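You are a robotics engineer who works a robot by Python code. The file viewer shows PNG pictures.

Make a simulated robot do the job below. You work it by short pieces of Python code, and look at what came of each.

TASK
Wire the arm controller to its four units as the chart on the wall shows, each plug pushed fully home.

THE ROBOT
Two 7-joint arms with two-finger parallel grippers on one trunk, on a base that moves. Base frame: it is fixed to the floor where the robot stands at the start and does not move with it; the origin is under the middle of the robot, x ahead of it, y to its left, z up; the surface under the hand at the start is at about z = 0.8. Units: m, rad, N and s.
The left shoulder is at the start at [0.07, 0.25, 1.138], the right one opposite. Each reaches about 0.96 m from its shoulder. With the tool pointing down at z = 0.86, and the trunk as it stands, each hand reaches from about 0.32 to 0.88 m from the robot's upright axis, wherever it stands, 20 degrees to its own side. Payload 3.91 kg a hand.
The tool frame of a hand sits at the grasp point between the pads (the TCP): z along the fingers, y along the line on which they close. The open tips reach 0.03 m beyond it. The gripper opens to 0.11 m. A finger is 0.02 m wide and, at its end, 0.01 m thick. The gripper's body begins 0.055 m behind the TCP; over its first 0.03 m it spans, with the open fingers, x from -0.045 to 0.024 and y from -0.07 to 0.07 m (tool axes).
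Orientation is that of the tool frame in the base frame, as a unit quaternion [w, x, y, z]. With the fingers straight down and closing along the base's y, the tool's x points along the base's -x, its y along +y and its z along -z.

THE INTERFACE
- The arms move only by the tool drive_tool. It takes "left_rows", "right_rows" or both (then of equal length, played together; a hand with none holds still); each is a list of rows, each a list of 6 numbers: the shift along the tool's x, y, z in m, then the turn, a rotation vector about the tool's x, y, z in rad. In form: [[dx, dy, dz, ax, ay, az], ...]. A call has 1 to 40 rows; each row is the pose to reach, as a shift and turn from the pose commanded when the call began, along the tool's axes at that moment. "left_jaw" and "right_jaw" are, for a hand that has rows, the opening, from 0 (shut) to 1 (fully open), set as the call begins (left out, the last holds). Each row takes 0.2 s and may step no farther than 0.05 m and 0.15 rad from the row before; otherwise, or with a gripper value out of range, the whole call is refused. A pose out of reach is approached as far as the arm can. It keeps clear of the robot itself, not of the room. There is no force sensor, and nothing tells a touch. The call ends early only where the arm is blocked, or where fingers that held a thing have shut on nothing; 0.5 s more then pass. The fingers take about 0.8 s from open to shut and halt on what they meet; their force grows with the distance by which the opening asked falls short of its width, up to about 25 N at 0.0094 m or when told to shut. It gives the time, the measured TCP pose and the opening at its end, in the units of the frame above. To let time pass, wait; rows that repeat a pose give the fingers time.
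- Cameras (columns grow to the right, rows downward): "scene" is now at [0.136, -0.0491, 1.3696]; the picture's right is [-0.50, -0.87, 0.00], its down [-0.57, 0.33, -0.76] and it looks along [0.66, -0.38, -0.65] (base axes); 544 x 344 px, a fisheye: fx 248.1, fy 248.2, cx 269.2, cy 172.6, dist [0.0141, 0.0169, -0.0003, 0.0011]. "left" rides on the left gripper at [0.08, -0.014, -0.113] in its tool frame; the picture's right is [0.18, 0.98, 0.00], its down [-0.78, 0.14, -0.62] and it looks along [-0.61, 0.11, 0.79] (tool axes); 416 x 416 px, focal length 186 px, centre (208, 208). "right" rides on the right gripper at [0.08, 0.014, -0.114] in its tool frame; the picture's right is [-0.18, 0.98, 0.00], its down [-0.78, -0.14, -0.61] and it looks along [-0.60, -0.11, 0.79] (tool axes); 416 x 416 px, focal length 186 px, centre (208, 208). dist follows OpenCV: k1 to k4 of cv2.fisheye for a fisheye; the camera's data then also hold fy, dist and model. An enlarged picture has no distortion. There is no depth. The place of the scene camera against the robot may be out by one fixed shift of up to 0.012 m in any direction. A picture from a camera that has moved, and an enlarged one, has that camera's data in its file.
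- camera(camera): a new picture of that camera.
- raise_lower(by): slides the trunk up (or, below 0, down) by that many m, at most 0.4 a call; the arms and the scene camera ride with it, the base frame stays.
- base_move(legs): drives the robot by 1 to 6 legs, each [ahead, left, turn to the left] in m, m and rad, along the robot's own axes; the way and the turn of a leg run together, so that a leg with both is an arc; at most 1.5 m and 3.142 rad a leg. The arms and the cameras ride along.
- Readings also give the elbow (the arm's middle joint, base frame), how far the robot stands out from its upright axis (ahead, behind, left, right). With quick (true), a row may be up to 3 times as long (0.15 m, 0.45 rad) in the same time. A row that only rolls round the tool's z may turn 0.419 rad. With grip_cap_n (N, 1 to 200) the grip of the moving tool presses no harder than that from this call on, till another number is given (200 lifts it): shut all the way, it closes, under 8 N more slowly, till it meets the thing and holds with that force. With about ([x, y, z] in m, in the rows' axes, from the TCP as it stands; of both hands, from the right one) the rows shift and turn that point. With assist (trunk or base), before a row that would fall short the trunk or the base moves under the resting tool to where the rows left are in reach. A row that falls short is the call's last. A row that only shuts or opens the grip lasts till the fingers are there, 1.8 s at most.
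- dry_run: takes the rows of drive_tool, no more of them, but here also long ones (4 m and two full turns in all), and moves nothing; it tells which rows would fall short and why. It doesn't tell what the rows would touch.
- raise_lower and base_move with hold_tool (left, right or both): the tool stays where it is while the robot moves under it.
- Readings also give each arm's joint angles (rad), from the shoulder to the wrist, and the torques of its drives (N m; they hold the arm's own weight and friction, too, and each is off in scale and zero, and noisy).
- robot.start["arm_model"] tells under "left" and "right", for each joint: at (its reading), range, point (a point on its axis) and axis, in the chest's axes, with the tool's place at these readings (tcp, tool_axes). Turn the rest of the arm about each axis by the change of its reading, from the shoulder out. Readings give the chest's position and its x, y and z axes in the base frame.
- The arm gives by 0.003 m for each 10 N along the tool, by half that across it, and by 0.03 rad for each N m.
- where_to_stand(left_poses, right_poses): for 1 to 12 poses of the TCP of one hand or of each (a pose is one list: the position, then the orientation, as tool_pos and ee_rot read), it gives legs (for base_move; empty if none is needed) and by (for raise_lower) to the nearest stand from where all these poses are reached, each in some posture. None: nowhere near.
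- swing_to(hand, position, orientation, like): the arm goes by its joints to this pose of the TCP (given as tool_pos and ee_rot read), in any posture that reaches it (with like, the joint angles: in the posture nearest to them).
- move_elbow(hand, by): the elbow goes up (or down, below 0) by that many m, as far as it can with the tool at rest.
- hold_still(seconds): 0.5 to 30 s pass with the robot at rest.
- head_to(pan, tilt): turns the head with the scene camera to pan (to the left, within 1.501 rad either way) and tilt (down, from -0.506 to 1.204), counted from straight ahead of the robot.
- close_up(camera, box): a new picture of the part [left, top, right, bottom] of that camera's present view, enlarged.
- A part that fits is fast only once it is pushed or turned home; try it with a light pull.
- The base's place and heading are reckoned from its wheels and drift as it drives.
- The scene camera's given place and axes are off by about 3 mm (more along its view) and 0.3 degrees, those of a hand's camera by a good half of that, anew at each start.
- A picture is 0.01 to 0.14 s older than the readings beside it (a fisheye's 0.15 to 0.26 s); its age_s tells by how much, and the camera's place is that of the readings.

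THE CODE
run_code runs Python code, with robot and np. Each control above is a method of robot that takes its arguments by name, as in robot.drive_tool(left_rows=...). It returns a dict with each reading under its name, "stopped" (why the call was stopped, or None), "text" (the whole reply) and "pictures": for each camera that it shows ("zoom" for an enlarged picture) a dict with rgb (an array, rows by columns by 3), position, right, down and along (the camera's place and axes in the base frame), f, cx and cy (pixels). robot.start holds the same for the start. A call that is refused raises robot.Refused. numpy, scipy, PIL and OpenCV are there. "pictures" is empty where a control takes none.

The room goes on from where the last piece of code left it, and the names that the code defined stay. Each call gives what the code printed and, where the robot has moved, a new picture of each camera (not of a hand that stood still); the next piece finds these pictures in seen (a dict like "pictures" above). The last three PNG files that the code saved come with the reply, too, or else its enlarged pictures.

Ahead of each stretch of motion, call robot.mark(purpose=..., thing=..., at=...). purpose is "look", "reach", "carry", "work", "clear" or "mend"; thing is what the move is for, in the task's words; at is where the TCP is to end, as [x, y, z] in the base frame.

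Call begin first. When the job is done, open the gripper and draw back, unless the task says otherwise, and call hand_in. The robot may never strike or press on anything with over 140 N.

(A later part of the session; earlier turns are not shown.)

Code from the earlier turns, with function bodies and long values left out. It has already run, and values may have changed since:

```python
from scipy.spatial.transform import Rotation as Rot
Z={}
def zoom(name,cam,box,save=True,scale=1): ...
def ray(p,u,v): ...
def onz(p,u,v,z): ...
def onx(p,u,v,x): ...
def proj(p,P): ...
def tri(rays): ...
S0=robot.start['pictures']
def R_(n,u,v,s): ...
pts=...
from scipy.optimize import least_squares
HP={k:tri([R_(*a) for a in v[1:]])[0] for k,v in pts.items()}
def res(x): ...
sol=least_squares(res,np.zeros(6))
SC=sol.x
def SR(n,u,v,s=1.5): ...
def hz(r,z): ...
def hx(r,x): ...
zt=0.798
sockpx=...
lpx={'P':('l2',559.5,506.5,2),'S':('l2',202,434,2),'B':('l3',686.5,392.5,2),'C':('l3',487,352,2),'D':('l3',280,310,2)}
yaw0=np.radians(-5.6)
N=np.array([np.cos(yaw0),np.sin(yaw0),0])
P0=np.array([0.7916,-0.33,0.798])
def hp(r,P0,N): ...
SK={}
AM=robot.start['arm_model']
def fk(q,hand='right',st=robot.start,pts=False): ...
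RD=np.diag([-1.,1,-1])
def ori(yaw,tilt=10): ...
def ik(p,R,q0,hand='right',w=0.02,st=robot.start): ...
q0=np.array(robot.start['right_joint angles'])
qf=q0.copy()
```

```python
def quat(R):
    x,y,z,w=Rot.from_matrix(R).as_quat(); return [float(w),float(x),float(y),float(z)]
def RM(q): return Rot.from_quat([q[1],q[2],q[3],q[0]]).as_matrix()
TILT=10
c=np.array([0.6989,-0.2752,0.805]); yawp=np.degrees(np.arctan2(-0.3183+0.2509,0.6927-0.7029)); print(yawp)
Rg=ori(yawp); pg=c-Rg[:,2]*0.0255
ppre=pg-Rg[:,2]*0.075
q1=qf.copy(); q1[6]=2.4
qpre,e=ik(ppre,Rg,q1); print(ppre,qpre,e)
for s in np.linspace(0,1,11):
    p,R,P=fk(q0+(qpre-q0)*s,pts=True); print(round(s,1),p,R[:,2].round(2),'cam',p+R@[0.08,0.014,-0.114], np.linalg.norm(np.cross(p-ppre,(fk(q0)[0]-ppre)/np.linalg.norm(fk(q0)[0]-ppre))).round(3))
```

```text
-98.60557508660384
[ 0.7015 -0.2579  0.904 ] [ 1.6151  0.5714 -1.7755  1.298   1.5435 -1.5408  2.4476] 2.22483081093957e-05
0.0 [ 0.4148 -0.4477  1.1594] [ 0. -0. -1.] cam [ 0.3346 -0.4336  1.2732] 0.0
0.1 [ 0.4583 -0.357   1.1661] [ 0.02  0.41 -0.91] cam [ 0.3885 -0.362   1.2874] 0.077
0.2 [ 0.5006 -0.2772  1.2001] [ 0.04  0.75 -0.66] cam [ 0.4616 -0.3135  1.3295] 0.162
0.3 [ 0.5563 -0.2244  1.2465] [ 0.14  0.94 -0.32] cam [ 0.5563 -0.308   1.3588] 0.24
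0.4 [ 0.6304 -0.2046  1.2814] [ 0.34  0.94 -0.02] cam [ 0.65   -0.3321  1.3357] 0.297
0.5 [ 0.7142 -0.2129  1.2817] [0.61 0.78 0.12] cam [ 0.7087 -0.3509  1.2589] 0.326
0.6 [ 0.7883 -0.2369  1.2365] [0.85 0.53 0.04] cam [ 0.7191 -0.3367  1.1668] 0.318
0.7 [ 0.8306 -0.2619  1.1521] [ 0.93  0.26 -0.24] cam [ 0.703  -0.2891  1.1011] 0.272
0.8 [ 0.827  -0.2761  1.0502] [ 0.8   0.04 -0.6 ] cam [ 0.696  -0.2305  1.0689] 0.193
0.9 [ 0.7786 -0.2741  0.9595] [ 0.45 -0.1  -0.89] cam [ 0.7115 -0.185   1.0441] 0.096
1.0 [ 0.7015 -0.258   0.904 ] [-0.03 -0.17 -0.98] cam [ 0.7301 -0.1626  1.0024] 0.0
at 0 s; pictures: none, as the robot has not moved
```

```python
pA=fk(q0)[0]; u=(ppre-pA)/np.linalg.norm(ppre-pA)
def path(qm,n=8): return [q0+(qm-q0)*s for s in np.linspace(0,1,n)]+[qm+(qpre-qm)*s for s in np.linspace(0,1,n)[1:]]
def f(qm):
    ps=np.array([fk(q)[0] for q in path(qm)])
    return np.r_[np.diff(ps,axis=0).ravel()*20,np.cross(ps-pA,u).ravel()*4,(qm-(q0+qpre)/2)*0.5]
rg=np.array(AM['right']['range'])
s=least_squares(f,(q0+qpre)/2,bounds=(rg[:,0]+.2,rg[:,1]-.2)); qm=s.x; print(qm)
for q in path(qm):
    p,R,P=fk(q,pts=True); print(p,R[:,2].round(2),'cam',(p+R@[0.08,0.014,-0.114]).round(2),'elb',P[3].round(2), np.linalg.norm(np.cross(p-pA,u)).round(3))
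# walls
sc=S0['scene']
def SR0(u,v):
    o,d=ray(sc,u,v); return o+SC[:3],Rot.from_rotvec(SC[3:]).apply(d)
for uv in [(100,181),(330,122),(356,120),(441,188),(176,310),(395,215)]: print(uv,hz(SR0(*uv),0.796))
```

```text
[ 1.0696  1.388  -1.3204  2.0131 -0.456   0.1219 -0.0054]
[ 0.4148 -0.4477  1.1594] [ 0. -0. -1.] cam [ 0.33 -0.43  1.27] elb [ 0.14 -0.64  1.18] 0.0
[ 0.4421 -0.3979  1.1239] [ 0.03  0.25 -0.97] cam [ 0.37 -0.39  1.24] elb [ 0.15 -0.64  1.17] 0.026
[ 0.4647 -0.351   1.0986] [ 0.05  0.5  -0.87] cam [ 0.41 -0.35  1.23] elb [ 0.16 -0.64  1.16] 0.054
[ 0.4873 -0.3128  1.0818] [ 0.11  0.69 -0.71] cam [ 0.45 -0.33  1.22] elb [ 0.16 -0.64  1.15] 0.075
[ 0.513  -0.2881  1.0685] [ 0.21  0.82 -0.53] cam [ 0.5  -0.34  1.2 ] elb [ 0.16 -0.64  1.14] 0.084
[ 0.5419 -0.2799  1.0523] [ 0.36  0.86 -0.37] cam [ 0.55 -0.37  1.16] elb [ 0.16 -0.64  1.12] 0.077
[ 0.5711 -0.2893  1.027 ] [ 0.54  0.81 -0.25] cam [ 0.57 -0.41  1.1 ] elb [ 0.16 -0.64  1.11] 0.052
[ 0.5945 -0.3151  0.9884] [ 0.71  0.67 -0.21] cam [ 0.57 -0.45  1.02] elb [ 0.15 -0.64  1.1 ] 0.012
[ 0.6622 -0.3295  0.9892] [ 0.85  0.5  -0.17] cam [ 0.59 -0.45  0.97] elb [ 0.2  -0.63  1.09] 0.046
[ 0.7163 -0.3435  0.9712] [ 0.92  0.3  -0.25] cam [ 0.61 -0.42  0.93] elb [ 0.24 -0.61  1.08] 0.086
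[ 0.7514 -0.3489  0.9411] [ 0.9   0.12 -0.42] cam [ 0.61 -0.36  0.92] elb [ 0.28 -0.58  1.08] 0.106
[ 0.7648 -0.3421  0.9097] [ 0.78 -0.02 -0.63] cam [ 0.63 -0.3   0.93] elb [ 0.32 -0.56  1.09] 0.105
[ 0.7576 -0.323   0.888 ] [ 0.56 -0.11 -0.82] cam [ 0.66 -0.24  0.95] elb [ 0.36 -0.52  1.1 ] 0.085
[ 0.7343 -0.2939  0.8846] [ 0.28 -0.15 -0.95] cam [ 0.7  -0.2   0.98] elb [ 0.39 -0.49  1.12] 0.049
[ 0.7015 -0.258   0.904 ] [-0.03 -0.17 -0.98] cam [ 0.73 -0.16  1.  ] elb [ 0.42 -0.45  1.15] 0.0
(100, 181) [1.0173 0.2369 0.796 ]
(330, 122) [ 0.9066 -0.8353  0.796 ]
(356, 120) [ 0.8619 -0.9792  0.796 ]
(441, 188) [ 0.3072 -0.9255  0.796 ]
(176, 310) [0.3942 0.0616 0.796 ]
(395, 215) [ 0.3355 -0.6357  0.796 ]
at 0 s; pictures: none, as the robot has not moved
```

```python
pB=np.array([0.665,-0.27,1.0]); qB,e=ik(pB,Rg,qpre); print(qB,e)
u=(pB-pA)/np.linalg.norm(pB-pA)
def path(qm,n=8): return [q0+(qm-q0)*s for s in np.linspace(0,1,n)]+[qm+(qB-qm)*s for s in np.linspace(0,1,n)[1:]]
def f(qm):
    ps=np.array([fk(q)[0] for q in path(qm)])
    return np.r_[np.diff(ps,axis=0).ravel()*20,np.cross(ps-pA,u).ravel()*4,(qm-(q0+qB)/2)*0.9,(qm[5]-0.3)*3]
qm=least_squares(f,(q0+qB)/2,bounds=(rg[:,0]+.2,rg[:,1]-.2)).x; print(qm)
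for q in path(qm):
    p,R,P=fk(q,pts=True); print(p,R[:,2].round(2),'cam',(p+R@[0.08,0.014,-0.114]).round(2),'elb',P[3].round(2), np.linalg.norm(np.cross(p-pA,u)).round(3))
```

```text
[ 1.7549  0.668  -1.7317  1.4581  1.6141 -1.681   2.4928] 4.421198326563259e-06
[ 1.4493  1.4438 -1.6286  2.0249  0.0125  0.2659  0.0156]
[ 0.4148 -0.4477  1.1594] [ 0. -0. -1.] cam [ 0.33 -0.43  1.27] elb [ 0.14 -0.64  1.18] 0.0
[ 0.4292 -0.3947  1.13  ] [-0.02  0.29 -0.96] cam [ 0.36 -0.39  1.25] elb [ 0.15 -0.64  1.18] 0.036
[ 0.4406 -0.3451  1.1151] [-0.03  0.55 -0.83] cam [ 0.39 -0.36  1.25] elb [ 0.15 -0.64  1.17] 0.069
[ 0.4558 -0.3059  1.1116] [-0.01  0.77 -0.64] cam [ 0.44 -0.34  1.25] elb [ 0.15 -0.64  1.16] 0.092
[ 0.4795 -0.2821  1.1121] [ 0.09  0.9  -0.42] cam [ 0.49 -0.35  1.23] elb [ 0.15 -0.64  1.15] 0.101
[ 0.5117 -0.2764  1.1071] [ 0.25  0.94 -0.23] cam [ 0.54 -0.38  1.19] elb [ 0.15 -0.64  1.14] 0.091
[ 0.5478 -0.2886  1.0874] [ 0.45  0.88 -0.12] cam [ 0.57 -0.42  1.12] elb [ 0.14 -0.64  1.14] 0.06
[ 0.5793 -0.3158  1.0475] [ 0.65  0.75 -0.12] cam [ 0.56 -0.45  1.04] elb [ 0.14 -0.64  1.13] 0.012
[ 0.6496 -0.3316  1.0527] [ 0.82  0.56 -0.13] cam [ 0.58 -0.44  1.01] elb [ 0.18 -0.63  1.13] 0.048
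[ 0.7028 -0.3457  1.0426] [ 0.9   0.36 -0.25] cam [ 0.59 -0.41  0.99] elb [ 0.23 -0.62  1.13] 0.089
[ 0.735  -0.3517  1.0222] [ 0.88  0.18 -0.43] cam [ 0.6  -0.36  1.  ] elb [ 0.27 -0.6   1.14] 0.11
[ 0.7447 -0.3461  0.9996] [ 0.77  0.04 -0.64] cam [ 0.61 -0.3   1.02] elb [ 0.3  -0.58  1.15] 0.109
[ 0.7331 -0.3286  0.9837] [ 0.56 -0.05 -0.83] cam [ 0.64 -0.25  1.05] elb [ 0.34 -0.55  1.16] 0.087
[ 0.7044 -0.3019  0.9822] [ 0.28 -0.12 -0.95] cam [ 0.67 -0.21  1.08] elb [ 0.37 -0.52  1.18] 0.05
[ 0.665 -0.27   1.   ] [-0.03 -0.17 -0.98] cam [ 0.69 -0.17  1.1 ] elb [ 0.39 -0.48  1.19] 0.0
at 0 s; pictures: none, as the robot has not moved
```

```python
from scipy.spatial.transform import Slerp
CMD={}; LAST={}
def st_(r):
    global LAST
    LAST=r
    p=np.array(r['right_tool_pos']);R=RM(r['right_ee_rot'])
    print('t',r['t'],'stopped',r['stopped'],'pos',p,'err',(p-CMD['p'])*1000,'rot err deg',np.degrees(Rot.from_matrix(R@CMD['R'].T).as_rotvec()).round(2),'w',r['right_gripper_width'])
    print('  q',r['right_joint angles'],'tau',r['right_joint torques'],'chest',r['chest position'])
    return p,R
def mkpath(wps,v=0.18,w=0.6,blend=0.03,p0=None,R0=None,nmin=2):
    # polyline with rounded corners and eased timing
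    P=[CMD['p'] if p0 is None else p0]+[np.array(a[0],float) for a in wps]; Rs=[CMD['R'] if R0 is None else R0]+[a[1] for a in wps]
    T=[0]
    for i in range(1,len(P)):
        T.append(T[-1]+max(np.linalg.norm(P[i]-P[i-1])/v,Rot.from_matrix(Rs[i]@Rs[i-1].T).magnitude()/w,1e-3))
    T=np.array(T);P=np.array(P); sl=Slerp(T,Rot.from_matrix(Rs))
    ta=min(0.4,T[-1]); tot=T[-1]+ta; n=max(nmin,int(np.ceil(tot/0.2)))
    out=[]
    for k in range(1,n+1):
        t=tot*k/n
        s= t*t/(2*ta) if t<ta else (t-ta/2 if t<tot-ta else T[-1]-(tot-t)**2/(2*ta))
        s=min(max(s,0),T[-1]); h=min(blend/v,s,T[-1]-s)
        ss=np.clip(np.linspace(s-h,s+h,9),0,T[-1])
        out.append((np.array([np.interp(ss,T,P[:,j]).mean() for j in range(3)]),sl(ss).mean().as_matrix()))
    return out
def torows(path,p0,R0):
    return [[float(x) for x in np.r_[R0.T@(p-p0),Rot.from_matrix(R0.T@R).as_rotvec()]] for p,R in path]
def run(path,jaw=None,**kw):
    rows=torows(path,CMD['p'],CMD['R'])
    if jaw is not None: kw['right_jaw']=float(jaw/0.11)
    r=robot.drive_tool(right_rows=rows,**kw)
    CMD['p'],CMD['R']=path[-1]
    if r['stopped']: print(r['text'])
    st_(r); return r
def go(wps,jaw=None,v=0.18,w=0.6,blend=0.03,**kw): return run(mkpath(wps,v,w,blend),jaw,**kw)
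def mark(purpose,thing,at): robot.mark(purpose=purpose,thing=thing,at=[float(x) for x in at])
mark('reach','yellow lead, first plug',pg)
pm,Rm=fk(qm)
r=robot.swing_to(hand='right',position=pm.tolist(),orientation=quat(Rm),like=qm.tolist()); print(r['stopped'],r['right_joint angles'],r['t'])
r=robot.swing_to(hand='right',position=pB.tolist(),orientation=quat(Rg),like=qB.tolist())
CMD['p'],CMD['R']=pB.copy(),Rg.copy(); st_(r); print(r['text'])
```

```text
None [1.487, 1.45, -1.658, 2.037, 0.003, 0.262, 0.026] 4.1
t 7.9 stopped None pos [ 0.6641 -0.27    1.0009] err [-0.9  0.   0.9] rot err deg [ 0.16  0.12 -0.12] w 0.1101
  q [1.733, 0.679, -1.682, 1.475, 1.593, -1.71, 2.503] tau [24.16, -1.34, 9.83, 0.02, -0.25, 0.04, -0.11] chest [0.0051, -0.0003, 1.1367]
t: 7.9
left_tool_pos: [0.5597, -0.0316, 1.1123]
left_ee_rot: [-0.001, 0.0, 1.0, 0.001]
left_gripper_width: 0.1099
left_joint angles: [1.714, 0.209, -1.323, 1.531, -1.438, 1.852, -1.784]
left_joint torques: [28.99, 0.71, 9.38, 0.26, -0.01, -0.05, -0.14]
left_elbow: [0.4602, 0.313, 1.2]
right_tool_pos: [0.6641, -0.27, 1.0009]
right_ee_rot: [0.055, 0.756, 0.649, -0.066]
right_gripper_width: 0.1101
right_joint angles: [1.733, 0.679, -1.682, 1.475, 1.593, -1.71, 2.503]
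right_joint torques: [24.16, -1.34, 9.83, 0.02, -0.25, 0.04, -0.11]
right_elbow: [0.3908, -0.4849, 1.1869]
trunk travel left (down, up): [-0.573, 0.367]
robot x, y, heading: [0.0019, -0.0008, -0.002]
stands out: [0.738, 0.29, 0.386, 0.564]
chest position: [0.0051, -0.0003, 1.1367]
chest axes: [[1.0, 0.0, -0.0045], [0.0, 1.0, 0.001], [0.0045, -0.001, 1.0]]
head pan, tilt: [-0.522, 0.71]
at 8 s; pictures: scene, right
```

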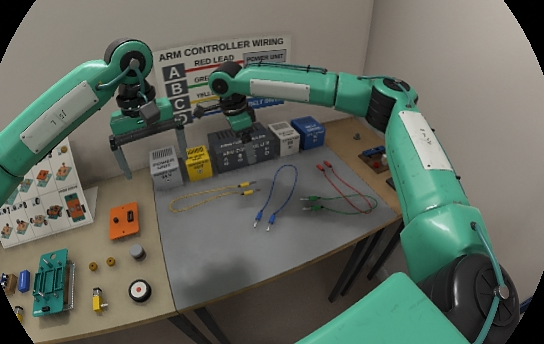

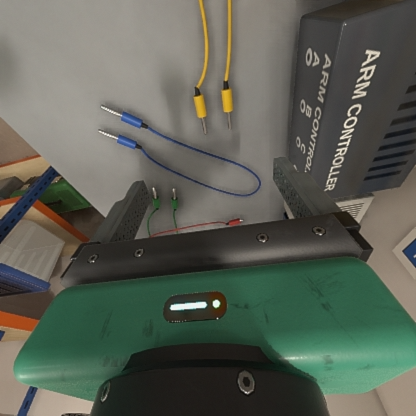

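```python
POSE={}
for n in Z: POSE[n]=robot.start
CAM={n:{'s':'scene','p':'scene','f':'scene','r':'right','l':'left'}[n[0]] for n in Z}
def zm(name,cam,box,scale=None):
    if scale is None: scale=1.5 if cam=='scene' else 2
    p=zoom(name,cam,box,scale=scale); POSE[name]=LAST; CAM[name]=cam; return p
def zat(name,cam,P,half):
    pic=robot.camera(camera=cam)['pictures'][cam]; u,v=proj(pic,P); H,W=pic['rgb'].shape[:2]
    u=np.clip(u,half,W-half); v=np.clip(v,half,H-half)
    return zm(name,cam,[u-half,v-half,u+half,v+half])
zm('a1','right',[180,72,250,142]); zm('a2','right',[265,45,365,145]); zm('a3','right',[92,100,200,208])
```

```text
at 8 s; pictures: a1.png, a2.png, a3.png
```

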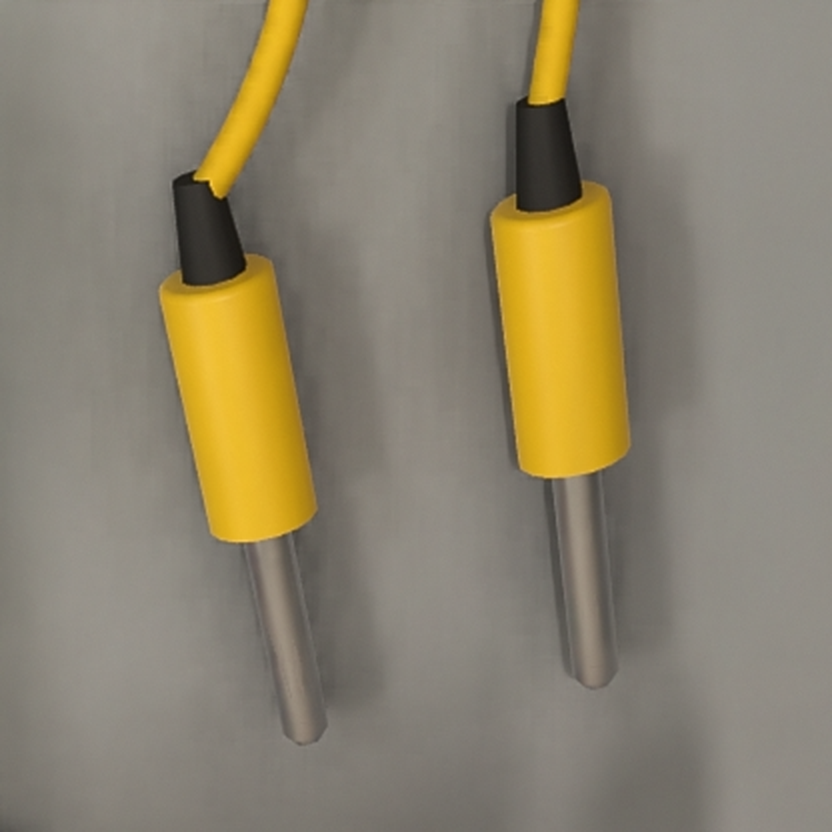

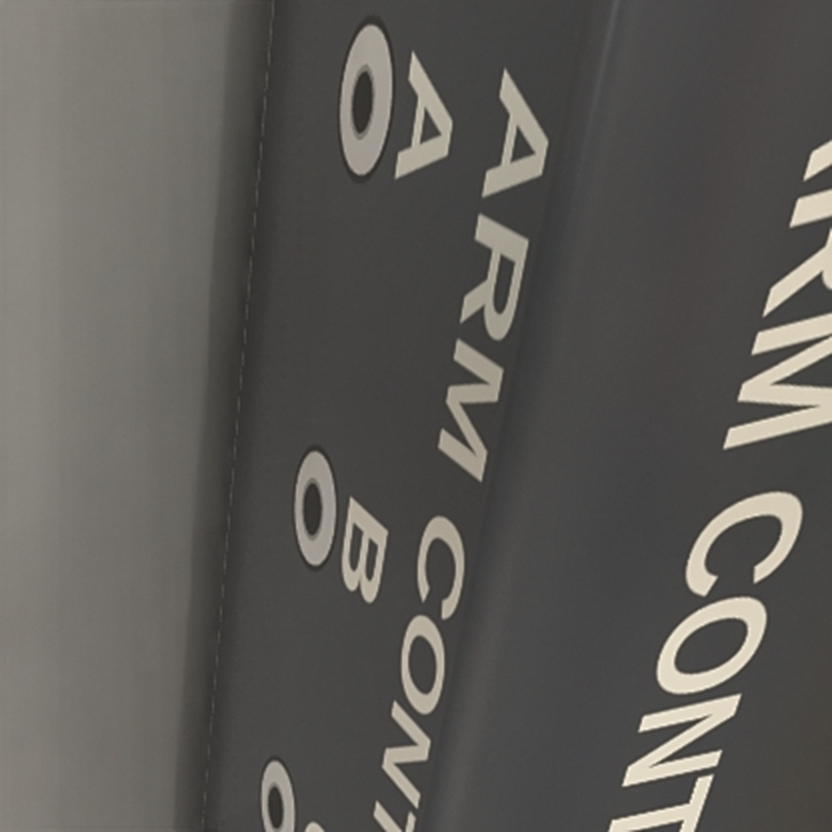

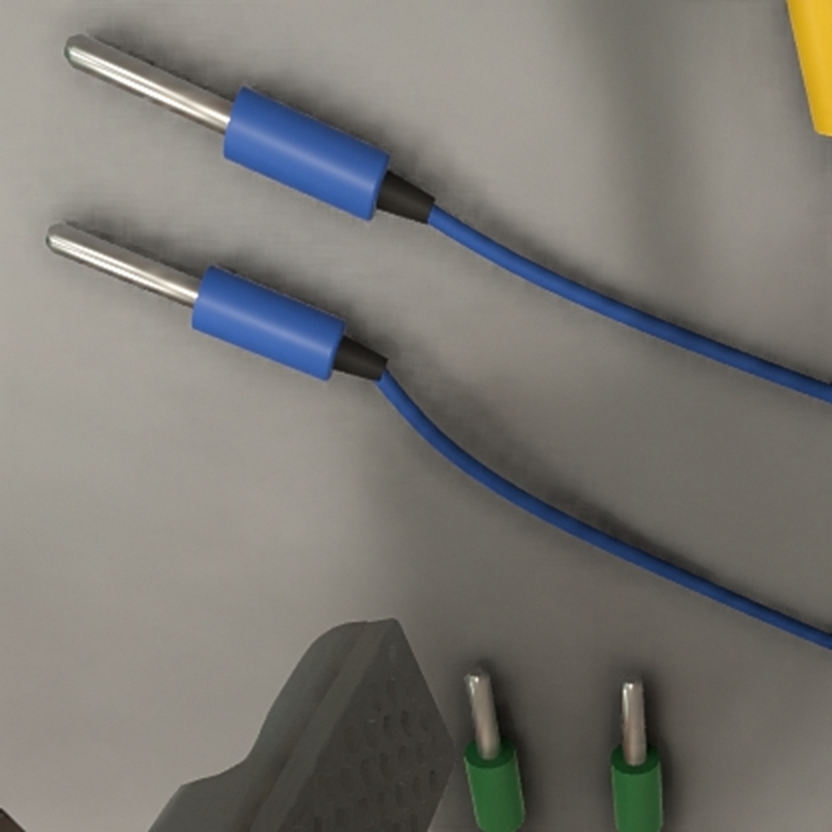

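```python
OBS=[]
for k,v in pts.items():
    for a in v: OBS.append((k,a[0],a[1],a[2]))
for k,a in sockpx.items(): OBS.append((k,)+a)
for k,a in lpx.items(): OBS.append((k,)+a[:3])
OBS+=[('yelF_tip','a1',593,687),('yelN_tip','a1',305,743),('blueL_tip','a3',65,46),('blueR_tip','a3',47,236),('grnN_tip','a3',476,673),('grnF_tip','a3',632,682),('blueR_tail','a3',384,370),('A','a2',366.5,101),('B','a2',315,509),
 ('yelF_tail','a1',541,102),('yelF_tail','p1',199,206),('yelF_tail','l1',627,771),('yelN_tail','a1',198,181),('yelN_tail','p1',240,302),('yelN_tail','l1',628,677)]
def sc_(n): return 1.5 if CAM[n]=='scene' else 2
CAL={'scene':SC.copy(),'left':np.zeros(6),'right':np.zeros(6)}
def cray(n,u,v,cal=None):
    cal=CAL if cal is None else cal
    o,d=ray(Z[n],u/sc_(n),v/sc_(n)); c=CAM[n]; x=cal[c]
    F=np.eye(3) if c=='scene' else RM(POSE[n][c+'_ee_rot'])
    return o+F@x[:3],Rot.from_rotvec(F@x[3:]).apply(d)
def cproj(n,P):
    c=CAM[n]; x=CAL[c]; F=np.eye(3) if c=='scene' else RM(POSE[n][c+'_ee_rot'])
    p=dict(Z[n]); Q=Rot.from_rotvec(F@x[3:]); p['position']=p['position']+F@x[:3]
    for k in ['right','down','along']: p[k]=Q.apply(np.array(p[k]))
    return proj(p,P)*sc_(n)
PT={}
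def bundle(verbose=True):
    names=sorted({o[0] for o in OBS}); idx={k:i for i,k in enumerate(names)}
    X0=[]
    for k in names:
        rs=[cray(*o[1:]) for o in OBS if o[0]==k]
        X0.append(SK[k] if k in SK else tri(rs)[0])
    raw=[]
    views=sorted({(CAM[o[1]],POSE[o[1]]['t']) for o in OBS}); vi={v:i for i,v in enumerate(views)}
    for k,n,u,v in OBS:
        o,d=ray(Z[n],u/sc_(n),v/sc_(n)); c=CAM[n]
        raw.append((idx[k],['scene','left','right'].index(c),o,d,np.eye(3) if c=='scene' else RM(POSE[n][c+'_ee_rot']),vi[(c,POSE[n]['t'])],0.00025 if k in SK else 0.0006))
    I,Ci,O,D,F,V,SG=[np.array(a) for a in zip(*raw)]
    nP=len(names); sk=[idx[k] for k in SK]
    def f(x):
        cal=x[:18].reshape(3,6); X=x[18:18+3*nP].reshape(-1,3); ln=x[18+3*nP:21+3*nP]; vn=x[21+3*nP:].reshape(-1,6)
        o=O+np.einsum('nij,nj->ni',F,cal[Ci,:3])+vn[V,:3]; d=Rot.from_rotvec(np.einsum('nij,nj->ni',F,cal[Ci,3:])+vn[V,3:]).apply(D)
        r=np.cross(X[I]-o,d)/SG[:,None]
        pri=np.r_[cal[0,:3]/.007,cal[0,3:]/.005,cal[1:,:3].ravel()/.0018,cal[1:,3:].ravel()/.003,vn[:,:3].ravel()/.0003,vn[:,3:].ravel()/.001]
        S=X[sk]
        return np.r_[r.ravel(),pri,(S[:,0]-ln[0]-ln[1]*(S[:,1]+.33))/.0002,(S[:,2]-ln[2])/.0002]
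    x0=np.r_[CAL['scene'],CAL['left'],CAL['right'],np.ravel(X0),0.7916,0.098,0.835,np.zeros(6*len(views))]
    s=least_squares(f,x0,x_scale=0.001); x=s.x
    sd=np.sqrt(np.diag(np.linalg.inv(s.jac.T@s.jac)))
    for i,c in enumerate(['scene','left','right']): CAL[c]=x[6*i:6*i+6]; print(c,CAL[c]*1000,(sd[6*i:6*i+6]*1000).round(1))
    for k in names:
        PT[k]=x[18+3*idx[k]:21+3*idx[k]]
        if verbose or k in SK: print(k,PT[k],(sd[18+3*idx[k]:21+3*idx[k]]*1000).round(1))
    ln=x[18+3*nP:21+3*nP]; print('line',ln,np.degrees(np.arctan(ln[1])),'cost',s.cost)
    rr=np.linalg.norm(s.fun[:3*len(OBS)].reshape(-1,3),axis=1)
    print([(OBS[i][:2],rr[i].round(1)) for i in np.argsort(-rr)[:5]])
bundle()
for k,a in {'Ftip':(593,687),'Ftail':(541,102),'Fb':(550,207),'Ff':(575,452)}.items(): print(k,hz(cray('a1',*a),0.805))
```

```text
scene [-2.6001  2.7982  7.9256 -7.9935 -3.8692  3.5639] [2.6 2.5 2.5 2.5 3.3 2.6]
left [-0.5521 -1.0971 -0.7758  0.9228  1.3116  0.5461] [1.2 1.4 1.4 2.3 2.3 2.1]
right [-0.5136 -0.6137  1.2624 -1.4498  0.2909  0.9729] [1.2 1.1 1.4 2.3 2.2 2.1]
A [ 0.7944 -0.2528  0.8399] [1.1 0.9 2.4]
B [ 0.7899 -0.3046  0.8399] [1.1 0.8 2.4]
C [ 0.7855 -0.3564  0.8398] [1.  0.9 2.4]
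D [ 0.781  -0.4081  0.8399] [1.  1.  2.4]
E [ 0.7627 -0.6193  0.8398] [1.2 1.8 2.4]
P [ 0.8125 -0.0424  0.8398] [1.5 1.5 2.4]
S [ 0.8027 -0.1565  0.8398] [1.3 1.1 2.4]
U [ 0.7727 -0.5047  0.8399] [1.1 1.3 2.4]
blueL_tip [ 0.5242 -0.2232  0.8073] [0.9 0.9 2.2]
blueR_tail [ 0.5418 -0.2988  0.8078] [0.8 0.8 2.2]
blueR_tip [ 0.4949 -0.2507  0.8072] [0.9 0.9 2.2]
grnF_tip [ 0.552  -0.4     0.8073] [0.8 0.7 2.3]
grnN_tip [ 0.5147 -0.3835  0.8073] [0.8 0.7 2.2]
yelF_tail [ 0.7016 -0.2521  0.8069] [0.9 0.9 2.5]
yelF_tip [ 0.6916 -0.319   0.8073] [0.8 0.8 2.4]
yelN_tail [ 0.6625 -0.2464  0.8071] [0.9 0.9 2.4]
yelN_tip [ 0.6525 -0.3133  0.8074] [0.8 0.8 2.3]
line [0.7877 0.0863 0.8399] 4.930106440016711 cost 13.285098247185772
[(('blueR_tail', 'r2'), np.float64(1.8)), (('grnF_tip', 'a3'), np.float64(1.3)), (('blueR_tip', 'r2'), np.float64(1.2)), (('blueR_tip', 'l1'), np.float64(1.2)), (('blueR_tail', 'l1'), np.float64(1.1))]
Ftip [ 0.6914 -0.3203  0.805 ]
Ftail [ 0.7019 -0.2526  0.805 ]
Fb [ 0.7003 -0.263   0.805 ]
Ff [ 0.6965 -0.2902  0.805 ]
at 8 s; pictures: none, as the robot has not moved
```

```python
zm('a4','right',[115,165,175,225]); zm('a5','right',[255,140,315,200]);
p,R=np.array(LAST['right_tool_pos']),RM(LAST['right_ee_rot'])
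for n,sy in [('a4',-1),('a5',1)]:
    for sx in (1,-1): print(n,sx,cproj(n,p+R@[sx*0.01,sy*0.055,0.03]))
zat('a6','left',p,60)
for sy in (-1,1):
    for sx in (1,-1): print('a6',sx,sy,cproj('a6',p+R@[sx*0.01,sy*0.055,0.03]))
```

```text
a4 1 [389.1573 192.0029]
a4 -1 [503.963  449.6483]
a5 1 [231.6348 241.4075]
a5 -1 [221.8667 539.8079]
a6 1 -1 [280.8757 114.9123]
a6 -1 -1 [153.9827  88.3081]
a6 1 1 [368.8447 530.0353]
a6 -1 1 [269.687 517.667]
at 8 s; pictures: a4.png, a5.png, a6.png
```

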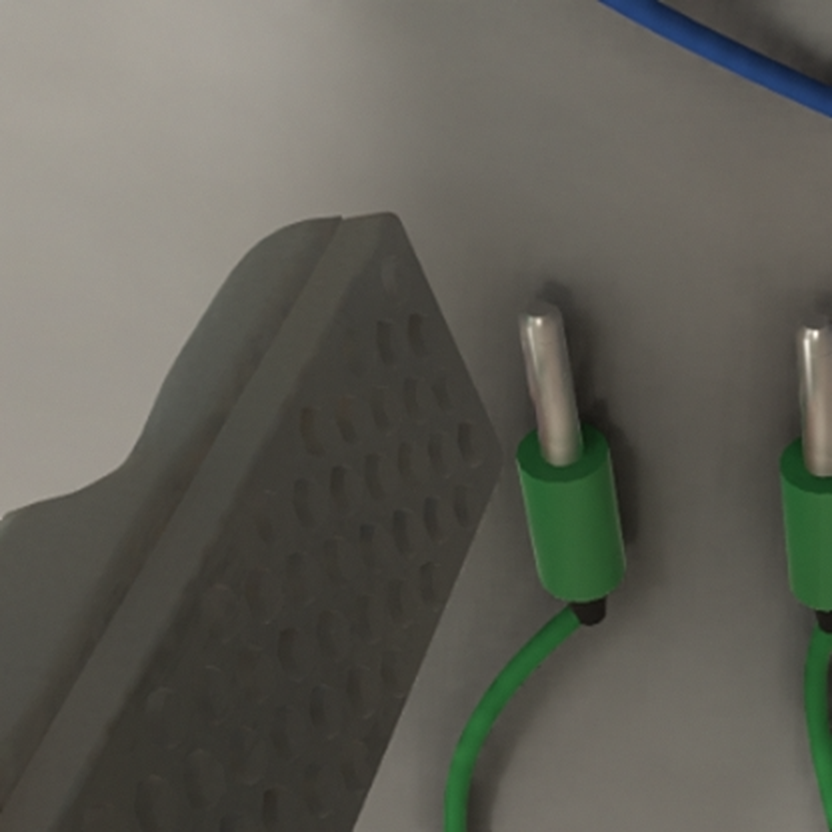

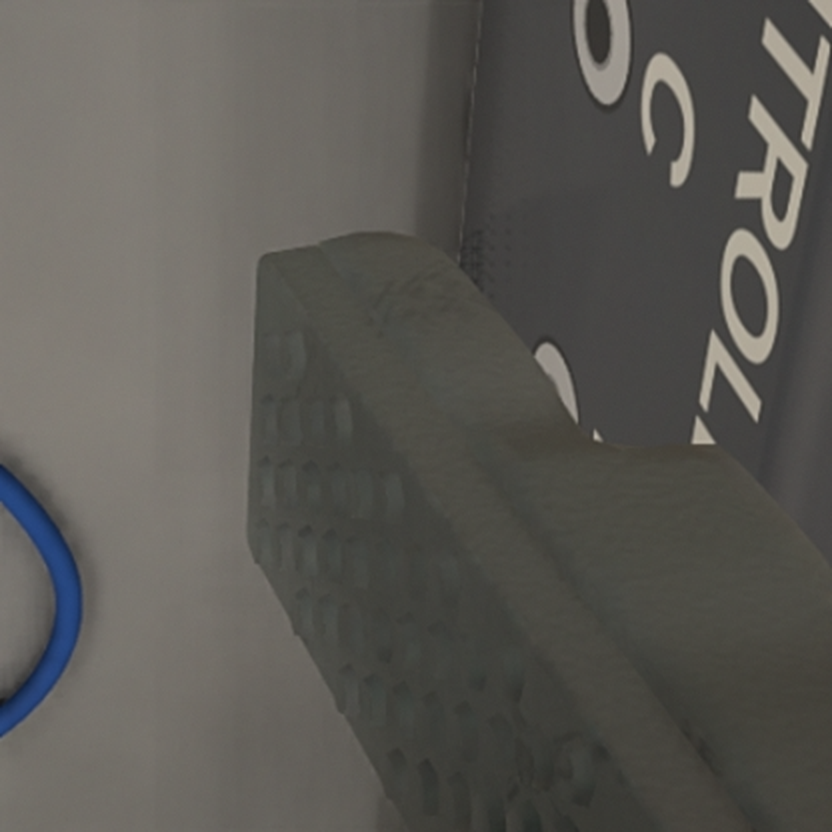

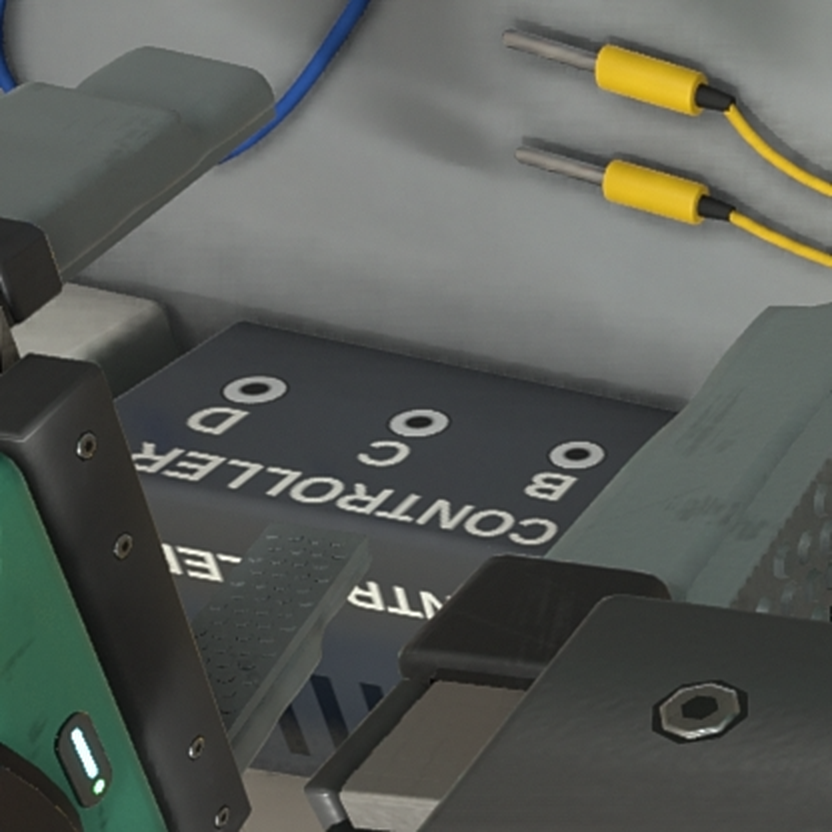

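```python
def plug_grasp(tip,tail,back=0.0245,zc=0.807,depth=0.0255):
    d=np.array(tip)-np.array(tail); d[2]=0; d/=np.linalg.norm(d); yaw=np.degrees(np.arctan2(d[1],d[0]))
    c=np.array(tail)+d*back; c[2]=zc; R=ori(yaw,TILT)
    return c-R[:,2]*depth,R,yaw
pg,Rg,yw=plug_grasp(PT['yelF_tip'],PT['yelF_tail']); print(pg,yw)
mark('reach','yellow lead, first plug',pg)
r=go([(pg+[0,0,0.06],Rg),(pg+[0,0,0.025],Rg)],jaw=0.034)
zm('b1','right',[150,120,270,240]); zat('b2','scene',pg,30); zm('b3','right',[300,50,416,220])
```

```text
[ 0.6987 -0.272   0.8321] -98.52157030469591
t 9.6 stopped None pos [ 0.6975 -0.2736  0.8558] err [-1.1598 -1.6021 -1.3126] rot err deg [ 0.16  0.12 -0.2 ] w 0.0336
  q [1.515, 0.606, -1.726, 1.309, 1.461, -1.506, 2.443] tau [26.53, 0.63, 9.75, 1.17, -0.25, 0.05, -0.06] chest [0.0052, -0.0006, 1.1406]
at 10 s; pictures: scene, right, b1.png, b2.png, b3.png
```

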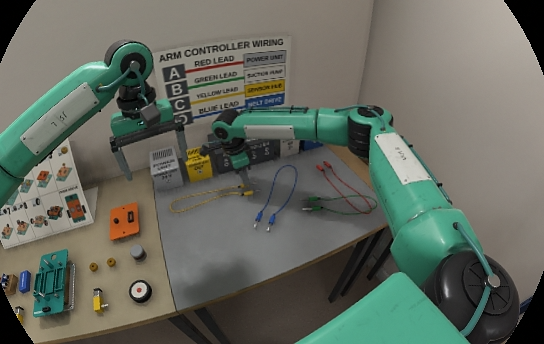

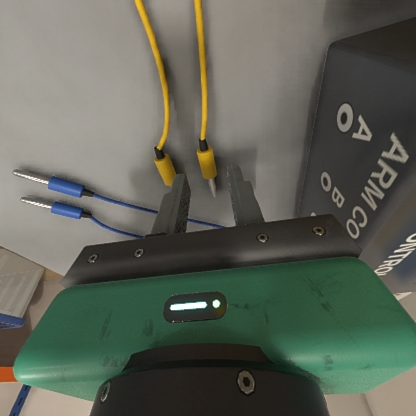

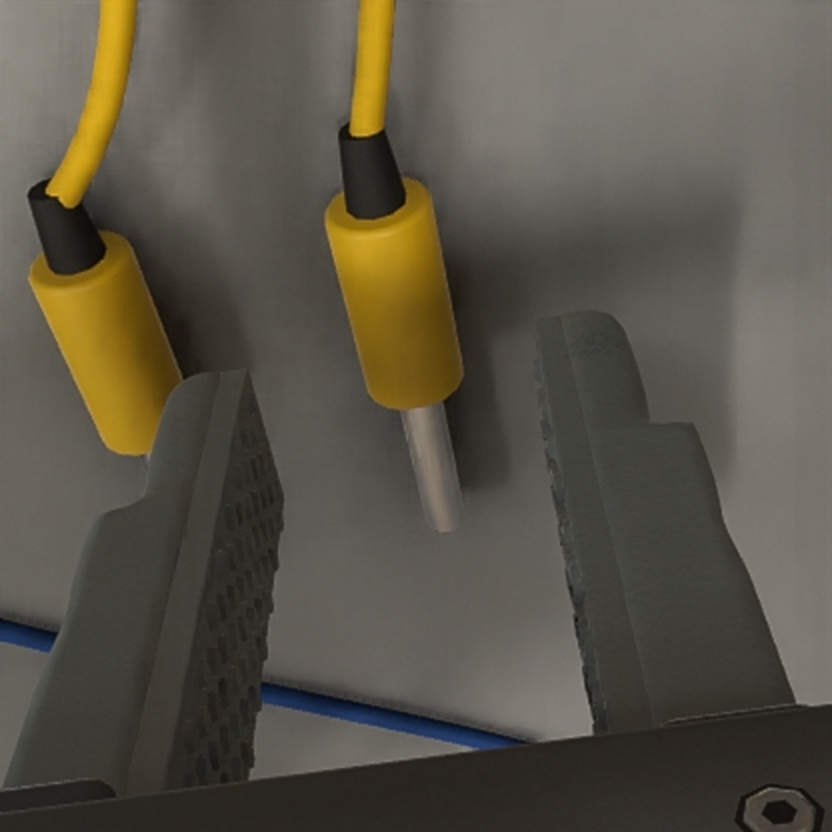

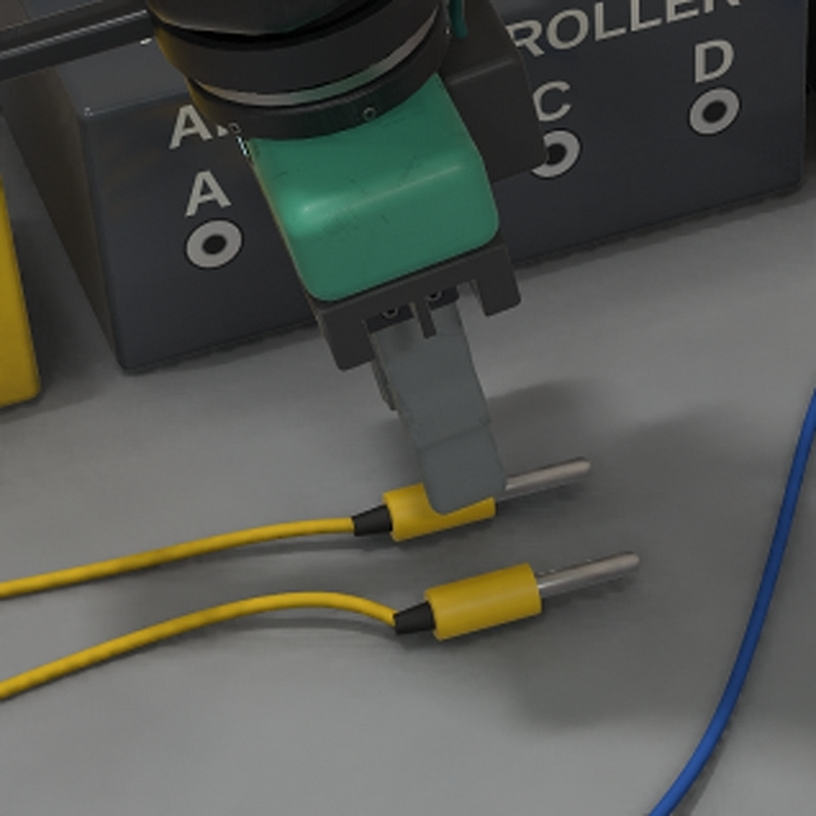

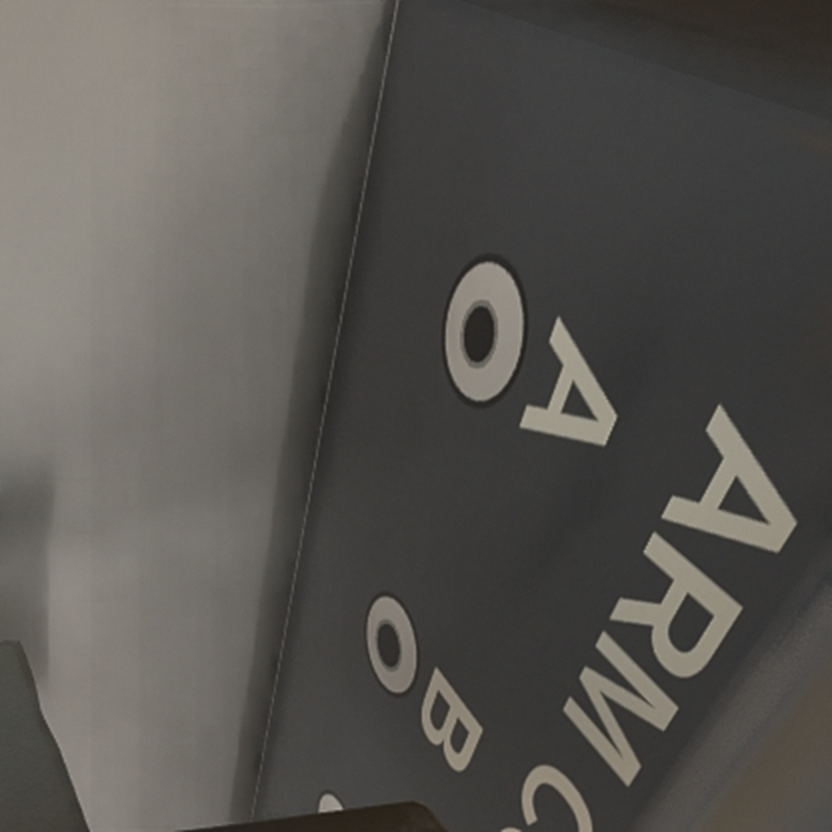

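```python
OBS+=[('yelF_tip','b1',446,531),('yelF_tail','b1',362,131),('yelN_tail','b1',52,192),('A','b3',482,334),('B','b3',390,645),('C','a5',601,35)]
FOBS=[('a4',396,209,1,-1),('a4',503,455,-1,-1),('a5',259,254,1,1),('a5',247,545,-1,1),('b1',246,366,1,-1),('b1',284,497,-1,-1),('b1',536,318,1,1)]
def bundle(verbose=True):
    names=sorted({o[0] for o in OBS}); idx={k:i for i,k in enumerate(names)}
    X0=[]
    for k in names:
        rs=[cray(*o[1:]) for o in OBS if o[0]==k]
        X0.append(SK[k] if k in SK else tri(rs)[0])
    raw=[]
    views=sorted({(CAM[o[1]],POSE[o[1]]['t']) for o in OBS}); vi={v:i for i,v in enumerate(views)}
    for k,n,u,v in OBS:
        o,d=ray(Z[n],u/sc_(n),v/sc_(n)); c=CAM[n]
        raw.append((idx[k],['scene','left','right'].index(c),o,d,np.eye(3) if c=='scene' else RM(POSE[n][c+'_ee_rot']),vi[(c,POSE[n]['t'])],0.00025 if k in SK else 0.0006))
    I,Ci,O,D,F,V,SG=[np.array(a) for a in zip(*raw)]
    fr=[]
    for n,u,v,sx,sy in FOBS:
        o,d=ray(Z[n],u/2,v/2); R=RM(POSE[n]['right_ee_rot']); fr.append((R.T@(o-np.array(POSE[n]['right_tool_pos'])),R.T@d,sx,sy,POSE[n]['right_gripper_width']))
    FO,FD,SX,SY,FW=[np.array(a) for a in zip(*fr)]
    nP=len(names); sk=[idx[k] for k in SK]
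    def f(x):
        cal=x[:18].reshape(3,6); X=x[18:18+3*nP].reshape(-1,3); ln=x[18+3*nP:21+3*nP]; fg=x[-3:]; vn=x[21+3*nP:-3].reshape(-1,6)
        o=O+np.einsum('nij,nj->ni',F,cal[Ci,:3])+vn[V,:3]; d=Rot.from_rotvec(np.einsum('nij,nj->ni',F,cal[Ci,3:])+vn[V,3:]).apply(D)
        r=np.cross(X[I]-o,d)/SG[:,None]
        pri=np.r_[cal[0,:3]/.007,cal[0,3:]/.005,cal[1:,:3].ravel()/.0018,cal[1:,3:].ravel()/.003,vn[:,:3].ravel()/.0003,vn[:,3:].ravel()/.001]
        S=X[sk]
        FP=np.c_[SX*(0.0097+fg[0]),SY*(FW/2+fg[1]),np.full(len(SX),0.0297+fg[2])]
        rf=np.cross(FP-FO-cal[2,:3],Rot.from_rotvec(cal[2,3:]).apply(FD))/0.0003
        return np.r_[r.ravel(),pri,(S[:,0]-ln[0]-ln[1]*(S[:,1]+.33))/.0002,(S[:,2]-ln[2])/.0002,rf.ravel(),fg/0.0006]
    x0=np.r_[CAL['scene'],CAL['left'],CAL['right'],np.ravel(X0),0.7916,0.098,0.835,np.zeros(6*len(views)+3)]
    s=least_squares(f,x0,x_scale=0.001); x=s.x
    sd=np.sqrt(np.diag(np.linalg.inv(s.jac.T@s.jac)))
    for i,c in enumerate(['scene','left','right']): CAL[c]=x[6*i:6*i+6]; print(c,(CAL[c]*1000).round(1),(sd[6*i:6*i+6]*1000).round(1))
    for k in names:
        PT[k]=x[18+3*idx[k]:21+3*idx[k]]
        if verbose or k in SK: print(k,PT[k],(sd[18+3*idx[k]:21+3*idx[k]]*1000).round(1))
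    ln=x[18+3*nP:21+3*nP]; print('line',ln,np.degrees(np.arctan(ln[1])),'cost',s.cost,'finger',x[-3:])
    global YAW,N,LAT
    YAW=-np.degrees(np.arctan(ln[1])); N=np.array([np.cos(np.radians(YAW)),np.sin(np.radians(YAW)),0]); LAT=np.cross([0,0,1],N)
    rr=np.linalg.norm(s.fun[:3*len(OBS)].reshape(-1,3),axis=1)
    print([(OBS[i][:2],float(rr[i].round(1))) for i in np.argsort(-rr)[:5]])
bundle()
print('box foot',[hp(cray('b3',*a),PT['A'],N) for a in [(399,0),(323,430),(255,800)]],[hp(cray('a2',*a),PT['A'],N) for a in [(273,10),(204,810)]])
```

```text
scene [-4.9  3.8  8.8 -7.8 -4.7  4.2] [2.1 2.2 2.3 2.3 3.  2.4]
left [ 0.4  0.2 -1.5  1.   1.1  0.4] [1.1 1.1 1.2 2.1 2.1 1.9]
right [ 0.3 -1.3  0.8 -2.2  0.5 -0.3] [0.5 0.3 0.8 1.5 1.7 1.5]
A [ 0.7941 -0.2516  0.8401] [0.5 0.6 1. ]
B [ 0.7896 -0.3035  0.8401] [0.5 0.7 1. ]
C [ 0.7852 -0.3556  0.8401] [0.5 0.7 1. ]
D [ 0.7807 -0.4073  0.8401] [0.6 0.8 1. ]
E [ 0.7625 -0.6189  0.84  ] [0.9 1.4 1. ]
P [ 0.8122 -0.0409  0.8401] [0.9 0.8 1. ]
S [ 0.8024 -0.1553  0.8401] [0.7 0.7 1. ]
U [ 0.7724 -0.5041  0.8401] [0.7 1.  1. ]
blueL_tip [ 0.5235 -0.2224  0.8069] [0.6 0.6 1.1]
blueR_tail [ 0.5413 -0.2982  0.8074] [0.5 0.6 1.1]
blueR_tip [ 0.4942 -0.25    0.8068] [0.6 0.6 1.1]
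grnF_tip [ 0.5516 -0.3996  0.8068] [0.6 0.7 1.1]
grnN_tip [ 0.5141 -0.3832  0.8068] [0.6 0.6 1.1]
yelF_tail [ 0.7013 -0.2511  0.8068] [0.5 0.6 1.2]
yelF_tip [ 0.6912 -0.3182  0.8074] [0.5 0.6 1. ]
yelN_tail [ 0.662  -0.2453  0.807 ] [0.5 0.6 1.1]
yelN_tip [ 0.6522 -0.3126  0.8071] [0.5 0.6 1.1]
line [0.7874 0.086  0.8401] 4.9130688202172985 cost 23.172351041874975 finger [0.0001 0.0011 0.0002]
[(('blueR_tail', 'r2'), 1.7), (('blueR_tip', 'r2'), 1.3), (('blueR_tip', 'l1'), 1.2), (('C', 'a5'), 1.2), (('grnF_tip', 'a3'), 1.1)]
box foot [array([ 0.7966, -0.2229,  0.8037]), array([ 0.7914, -0.2833,  0.804 ]), array([ 0.7823, -0.3891,  0.8032])] [array([ 0.7946, -0.2464,  0.8038]), array([ 0.7835, -0.3757,  0.8043])]
at 10 s; pictures: none, as the robot has not moved
```

```python
def cur(): return np.array(LAST['right_tool_pos']),RM(LAST['right_ee_rot'])
def err(): return cur()[0]-CMD['p']
def grip(j): return run([(CMD['p'],CMD['R'])],jaw=j)
pg,Rg,yw=plug_grasp(PT['yelF_tip'],PT['yelF_tail'],back=0.022); print(pg,yw)
r=go([(pg-0.7*err(),Rg)],v=0.06)
if abs(cur()[0][2]-pg[2])<0.002: r=grip(0)
zm('c1','right',[160,130,270,240]); zat('c2','scene',pg+[0,0,-.02],30); zat('c3','left',pg+[0,0,-.025],35)
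```

```text
[ 0.6987 -0.2685  0.8321] -98.58549522543743
t 10.9 stopped None pos [ 0.6997 -0.2661  0.8328] err [ 0.224   1.253  -0.2314] rot err deg [ 0.16  0.12 -0.14] w 0.0336
  q [1.478, 0.583, -1.728, 1.283, 1.44, -1.478, 2.447] tau [25.84, 0.8, 9.11, 0.79, -0.2, 0.04, -0.12] chest [0.0052, -0.0004, 1.1406]
t 11.7 stopped None pos [ 0.7004 -0.2687  0.8331] err [ 0.924  -1.347   0.0686] rot err deg [ 0.16  0.12 -0.14] w 0.0128
  q [1.478, 0.585, -1.728, 1.283, 1.442, -1.478, 2.445] tau [25.91, 0.48, 9.02, 0.66, -0.16, 0.01, -0.06] chest [0.0052, -0.0004, 1.1406]
at 12 s; pictures: scene, right, c1.png, c2.png, c3.png
```

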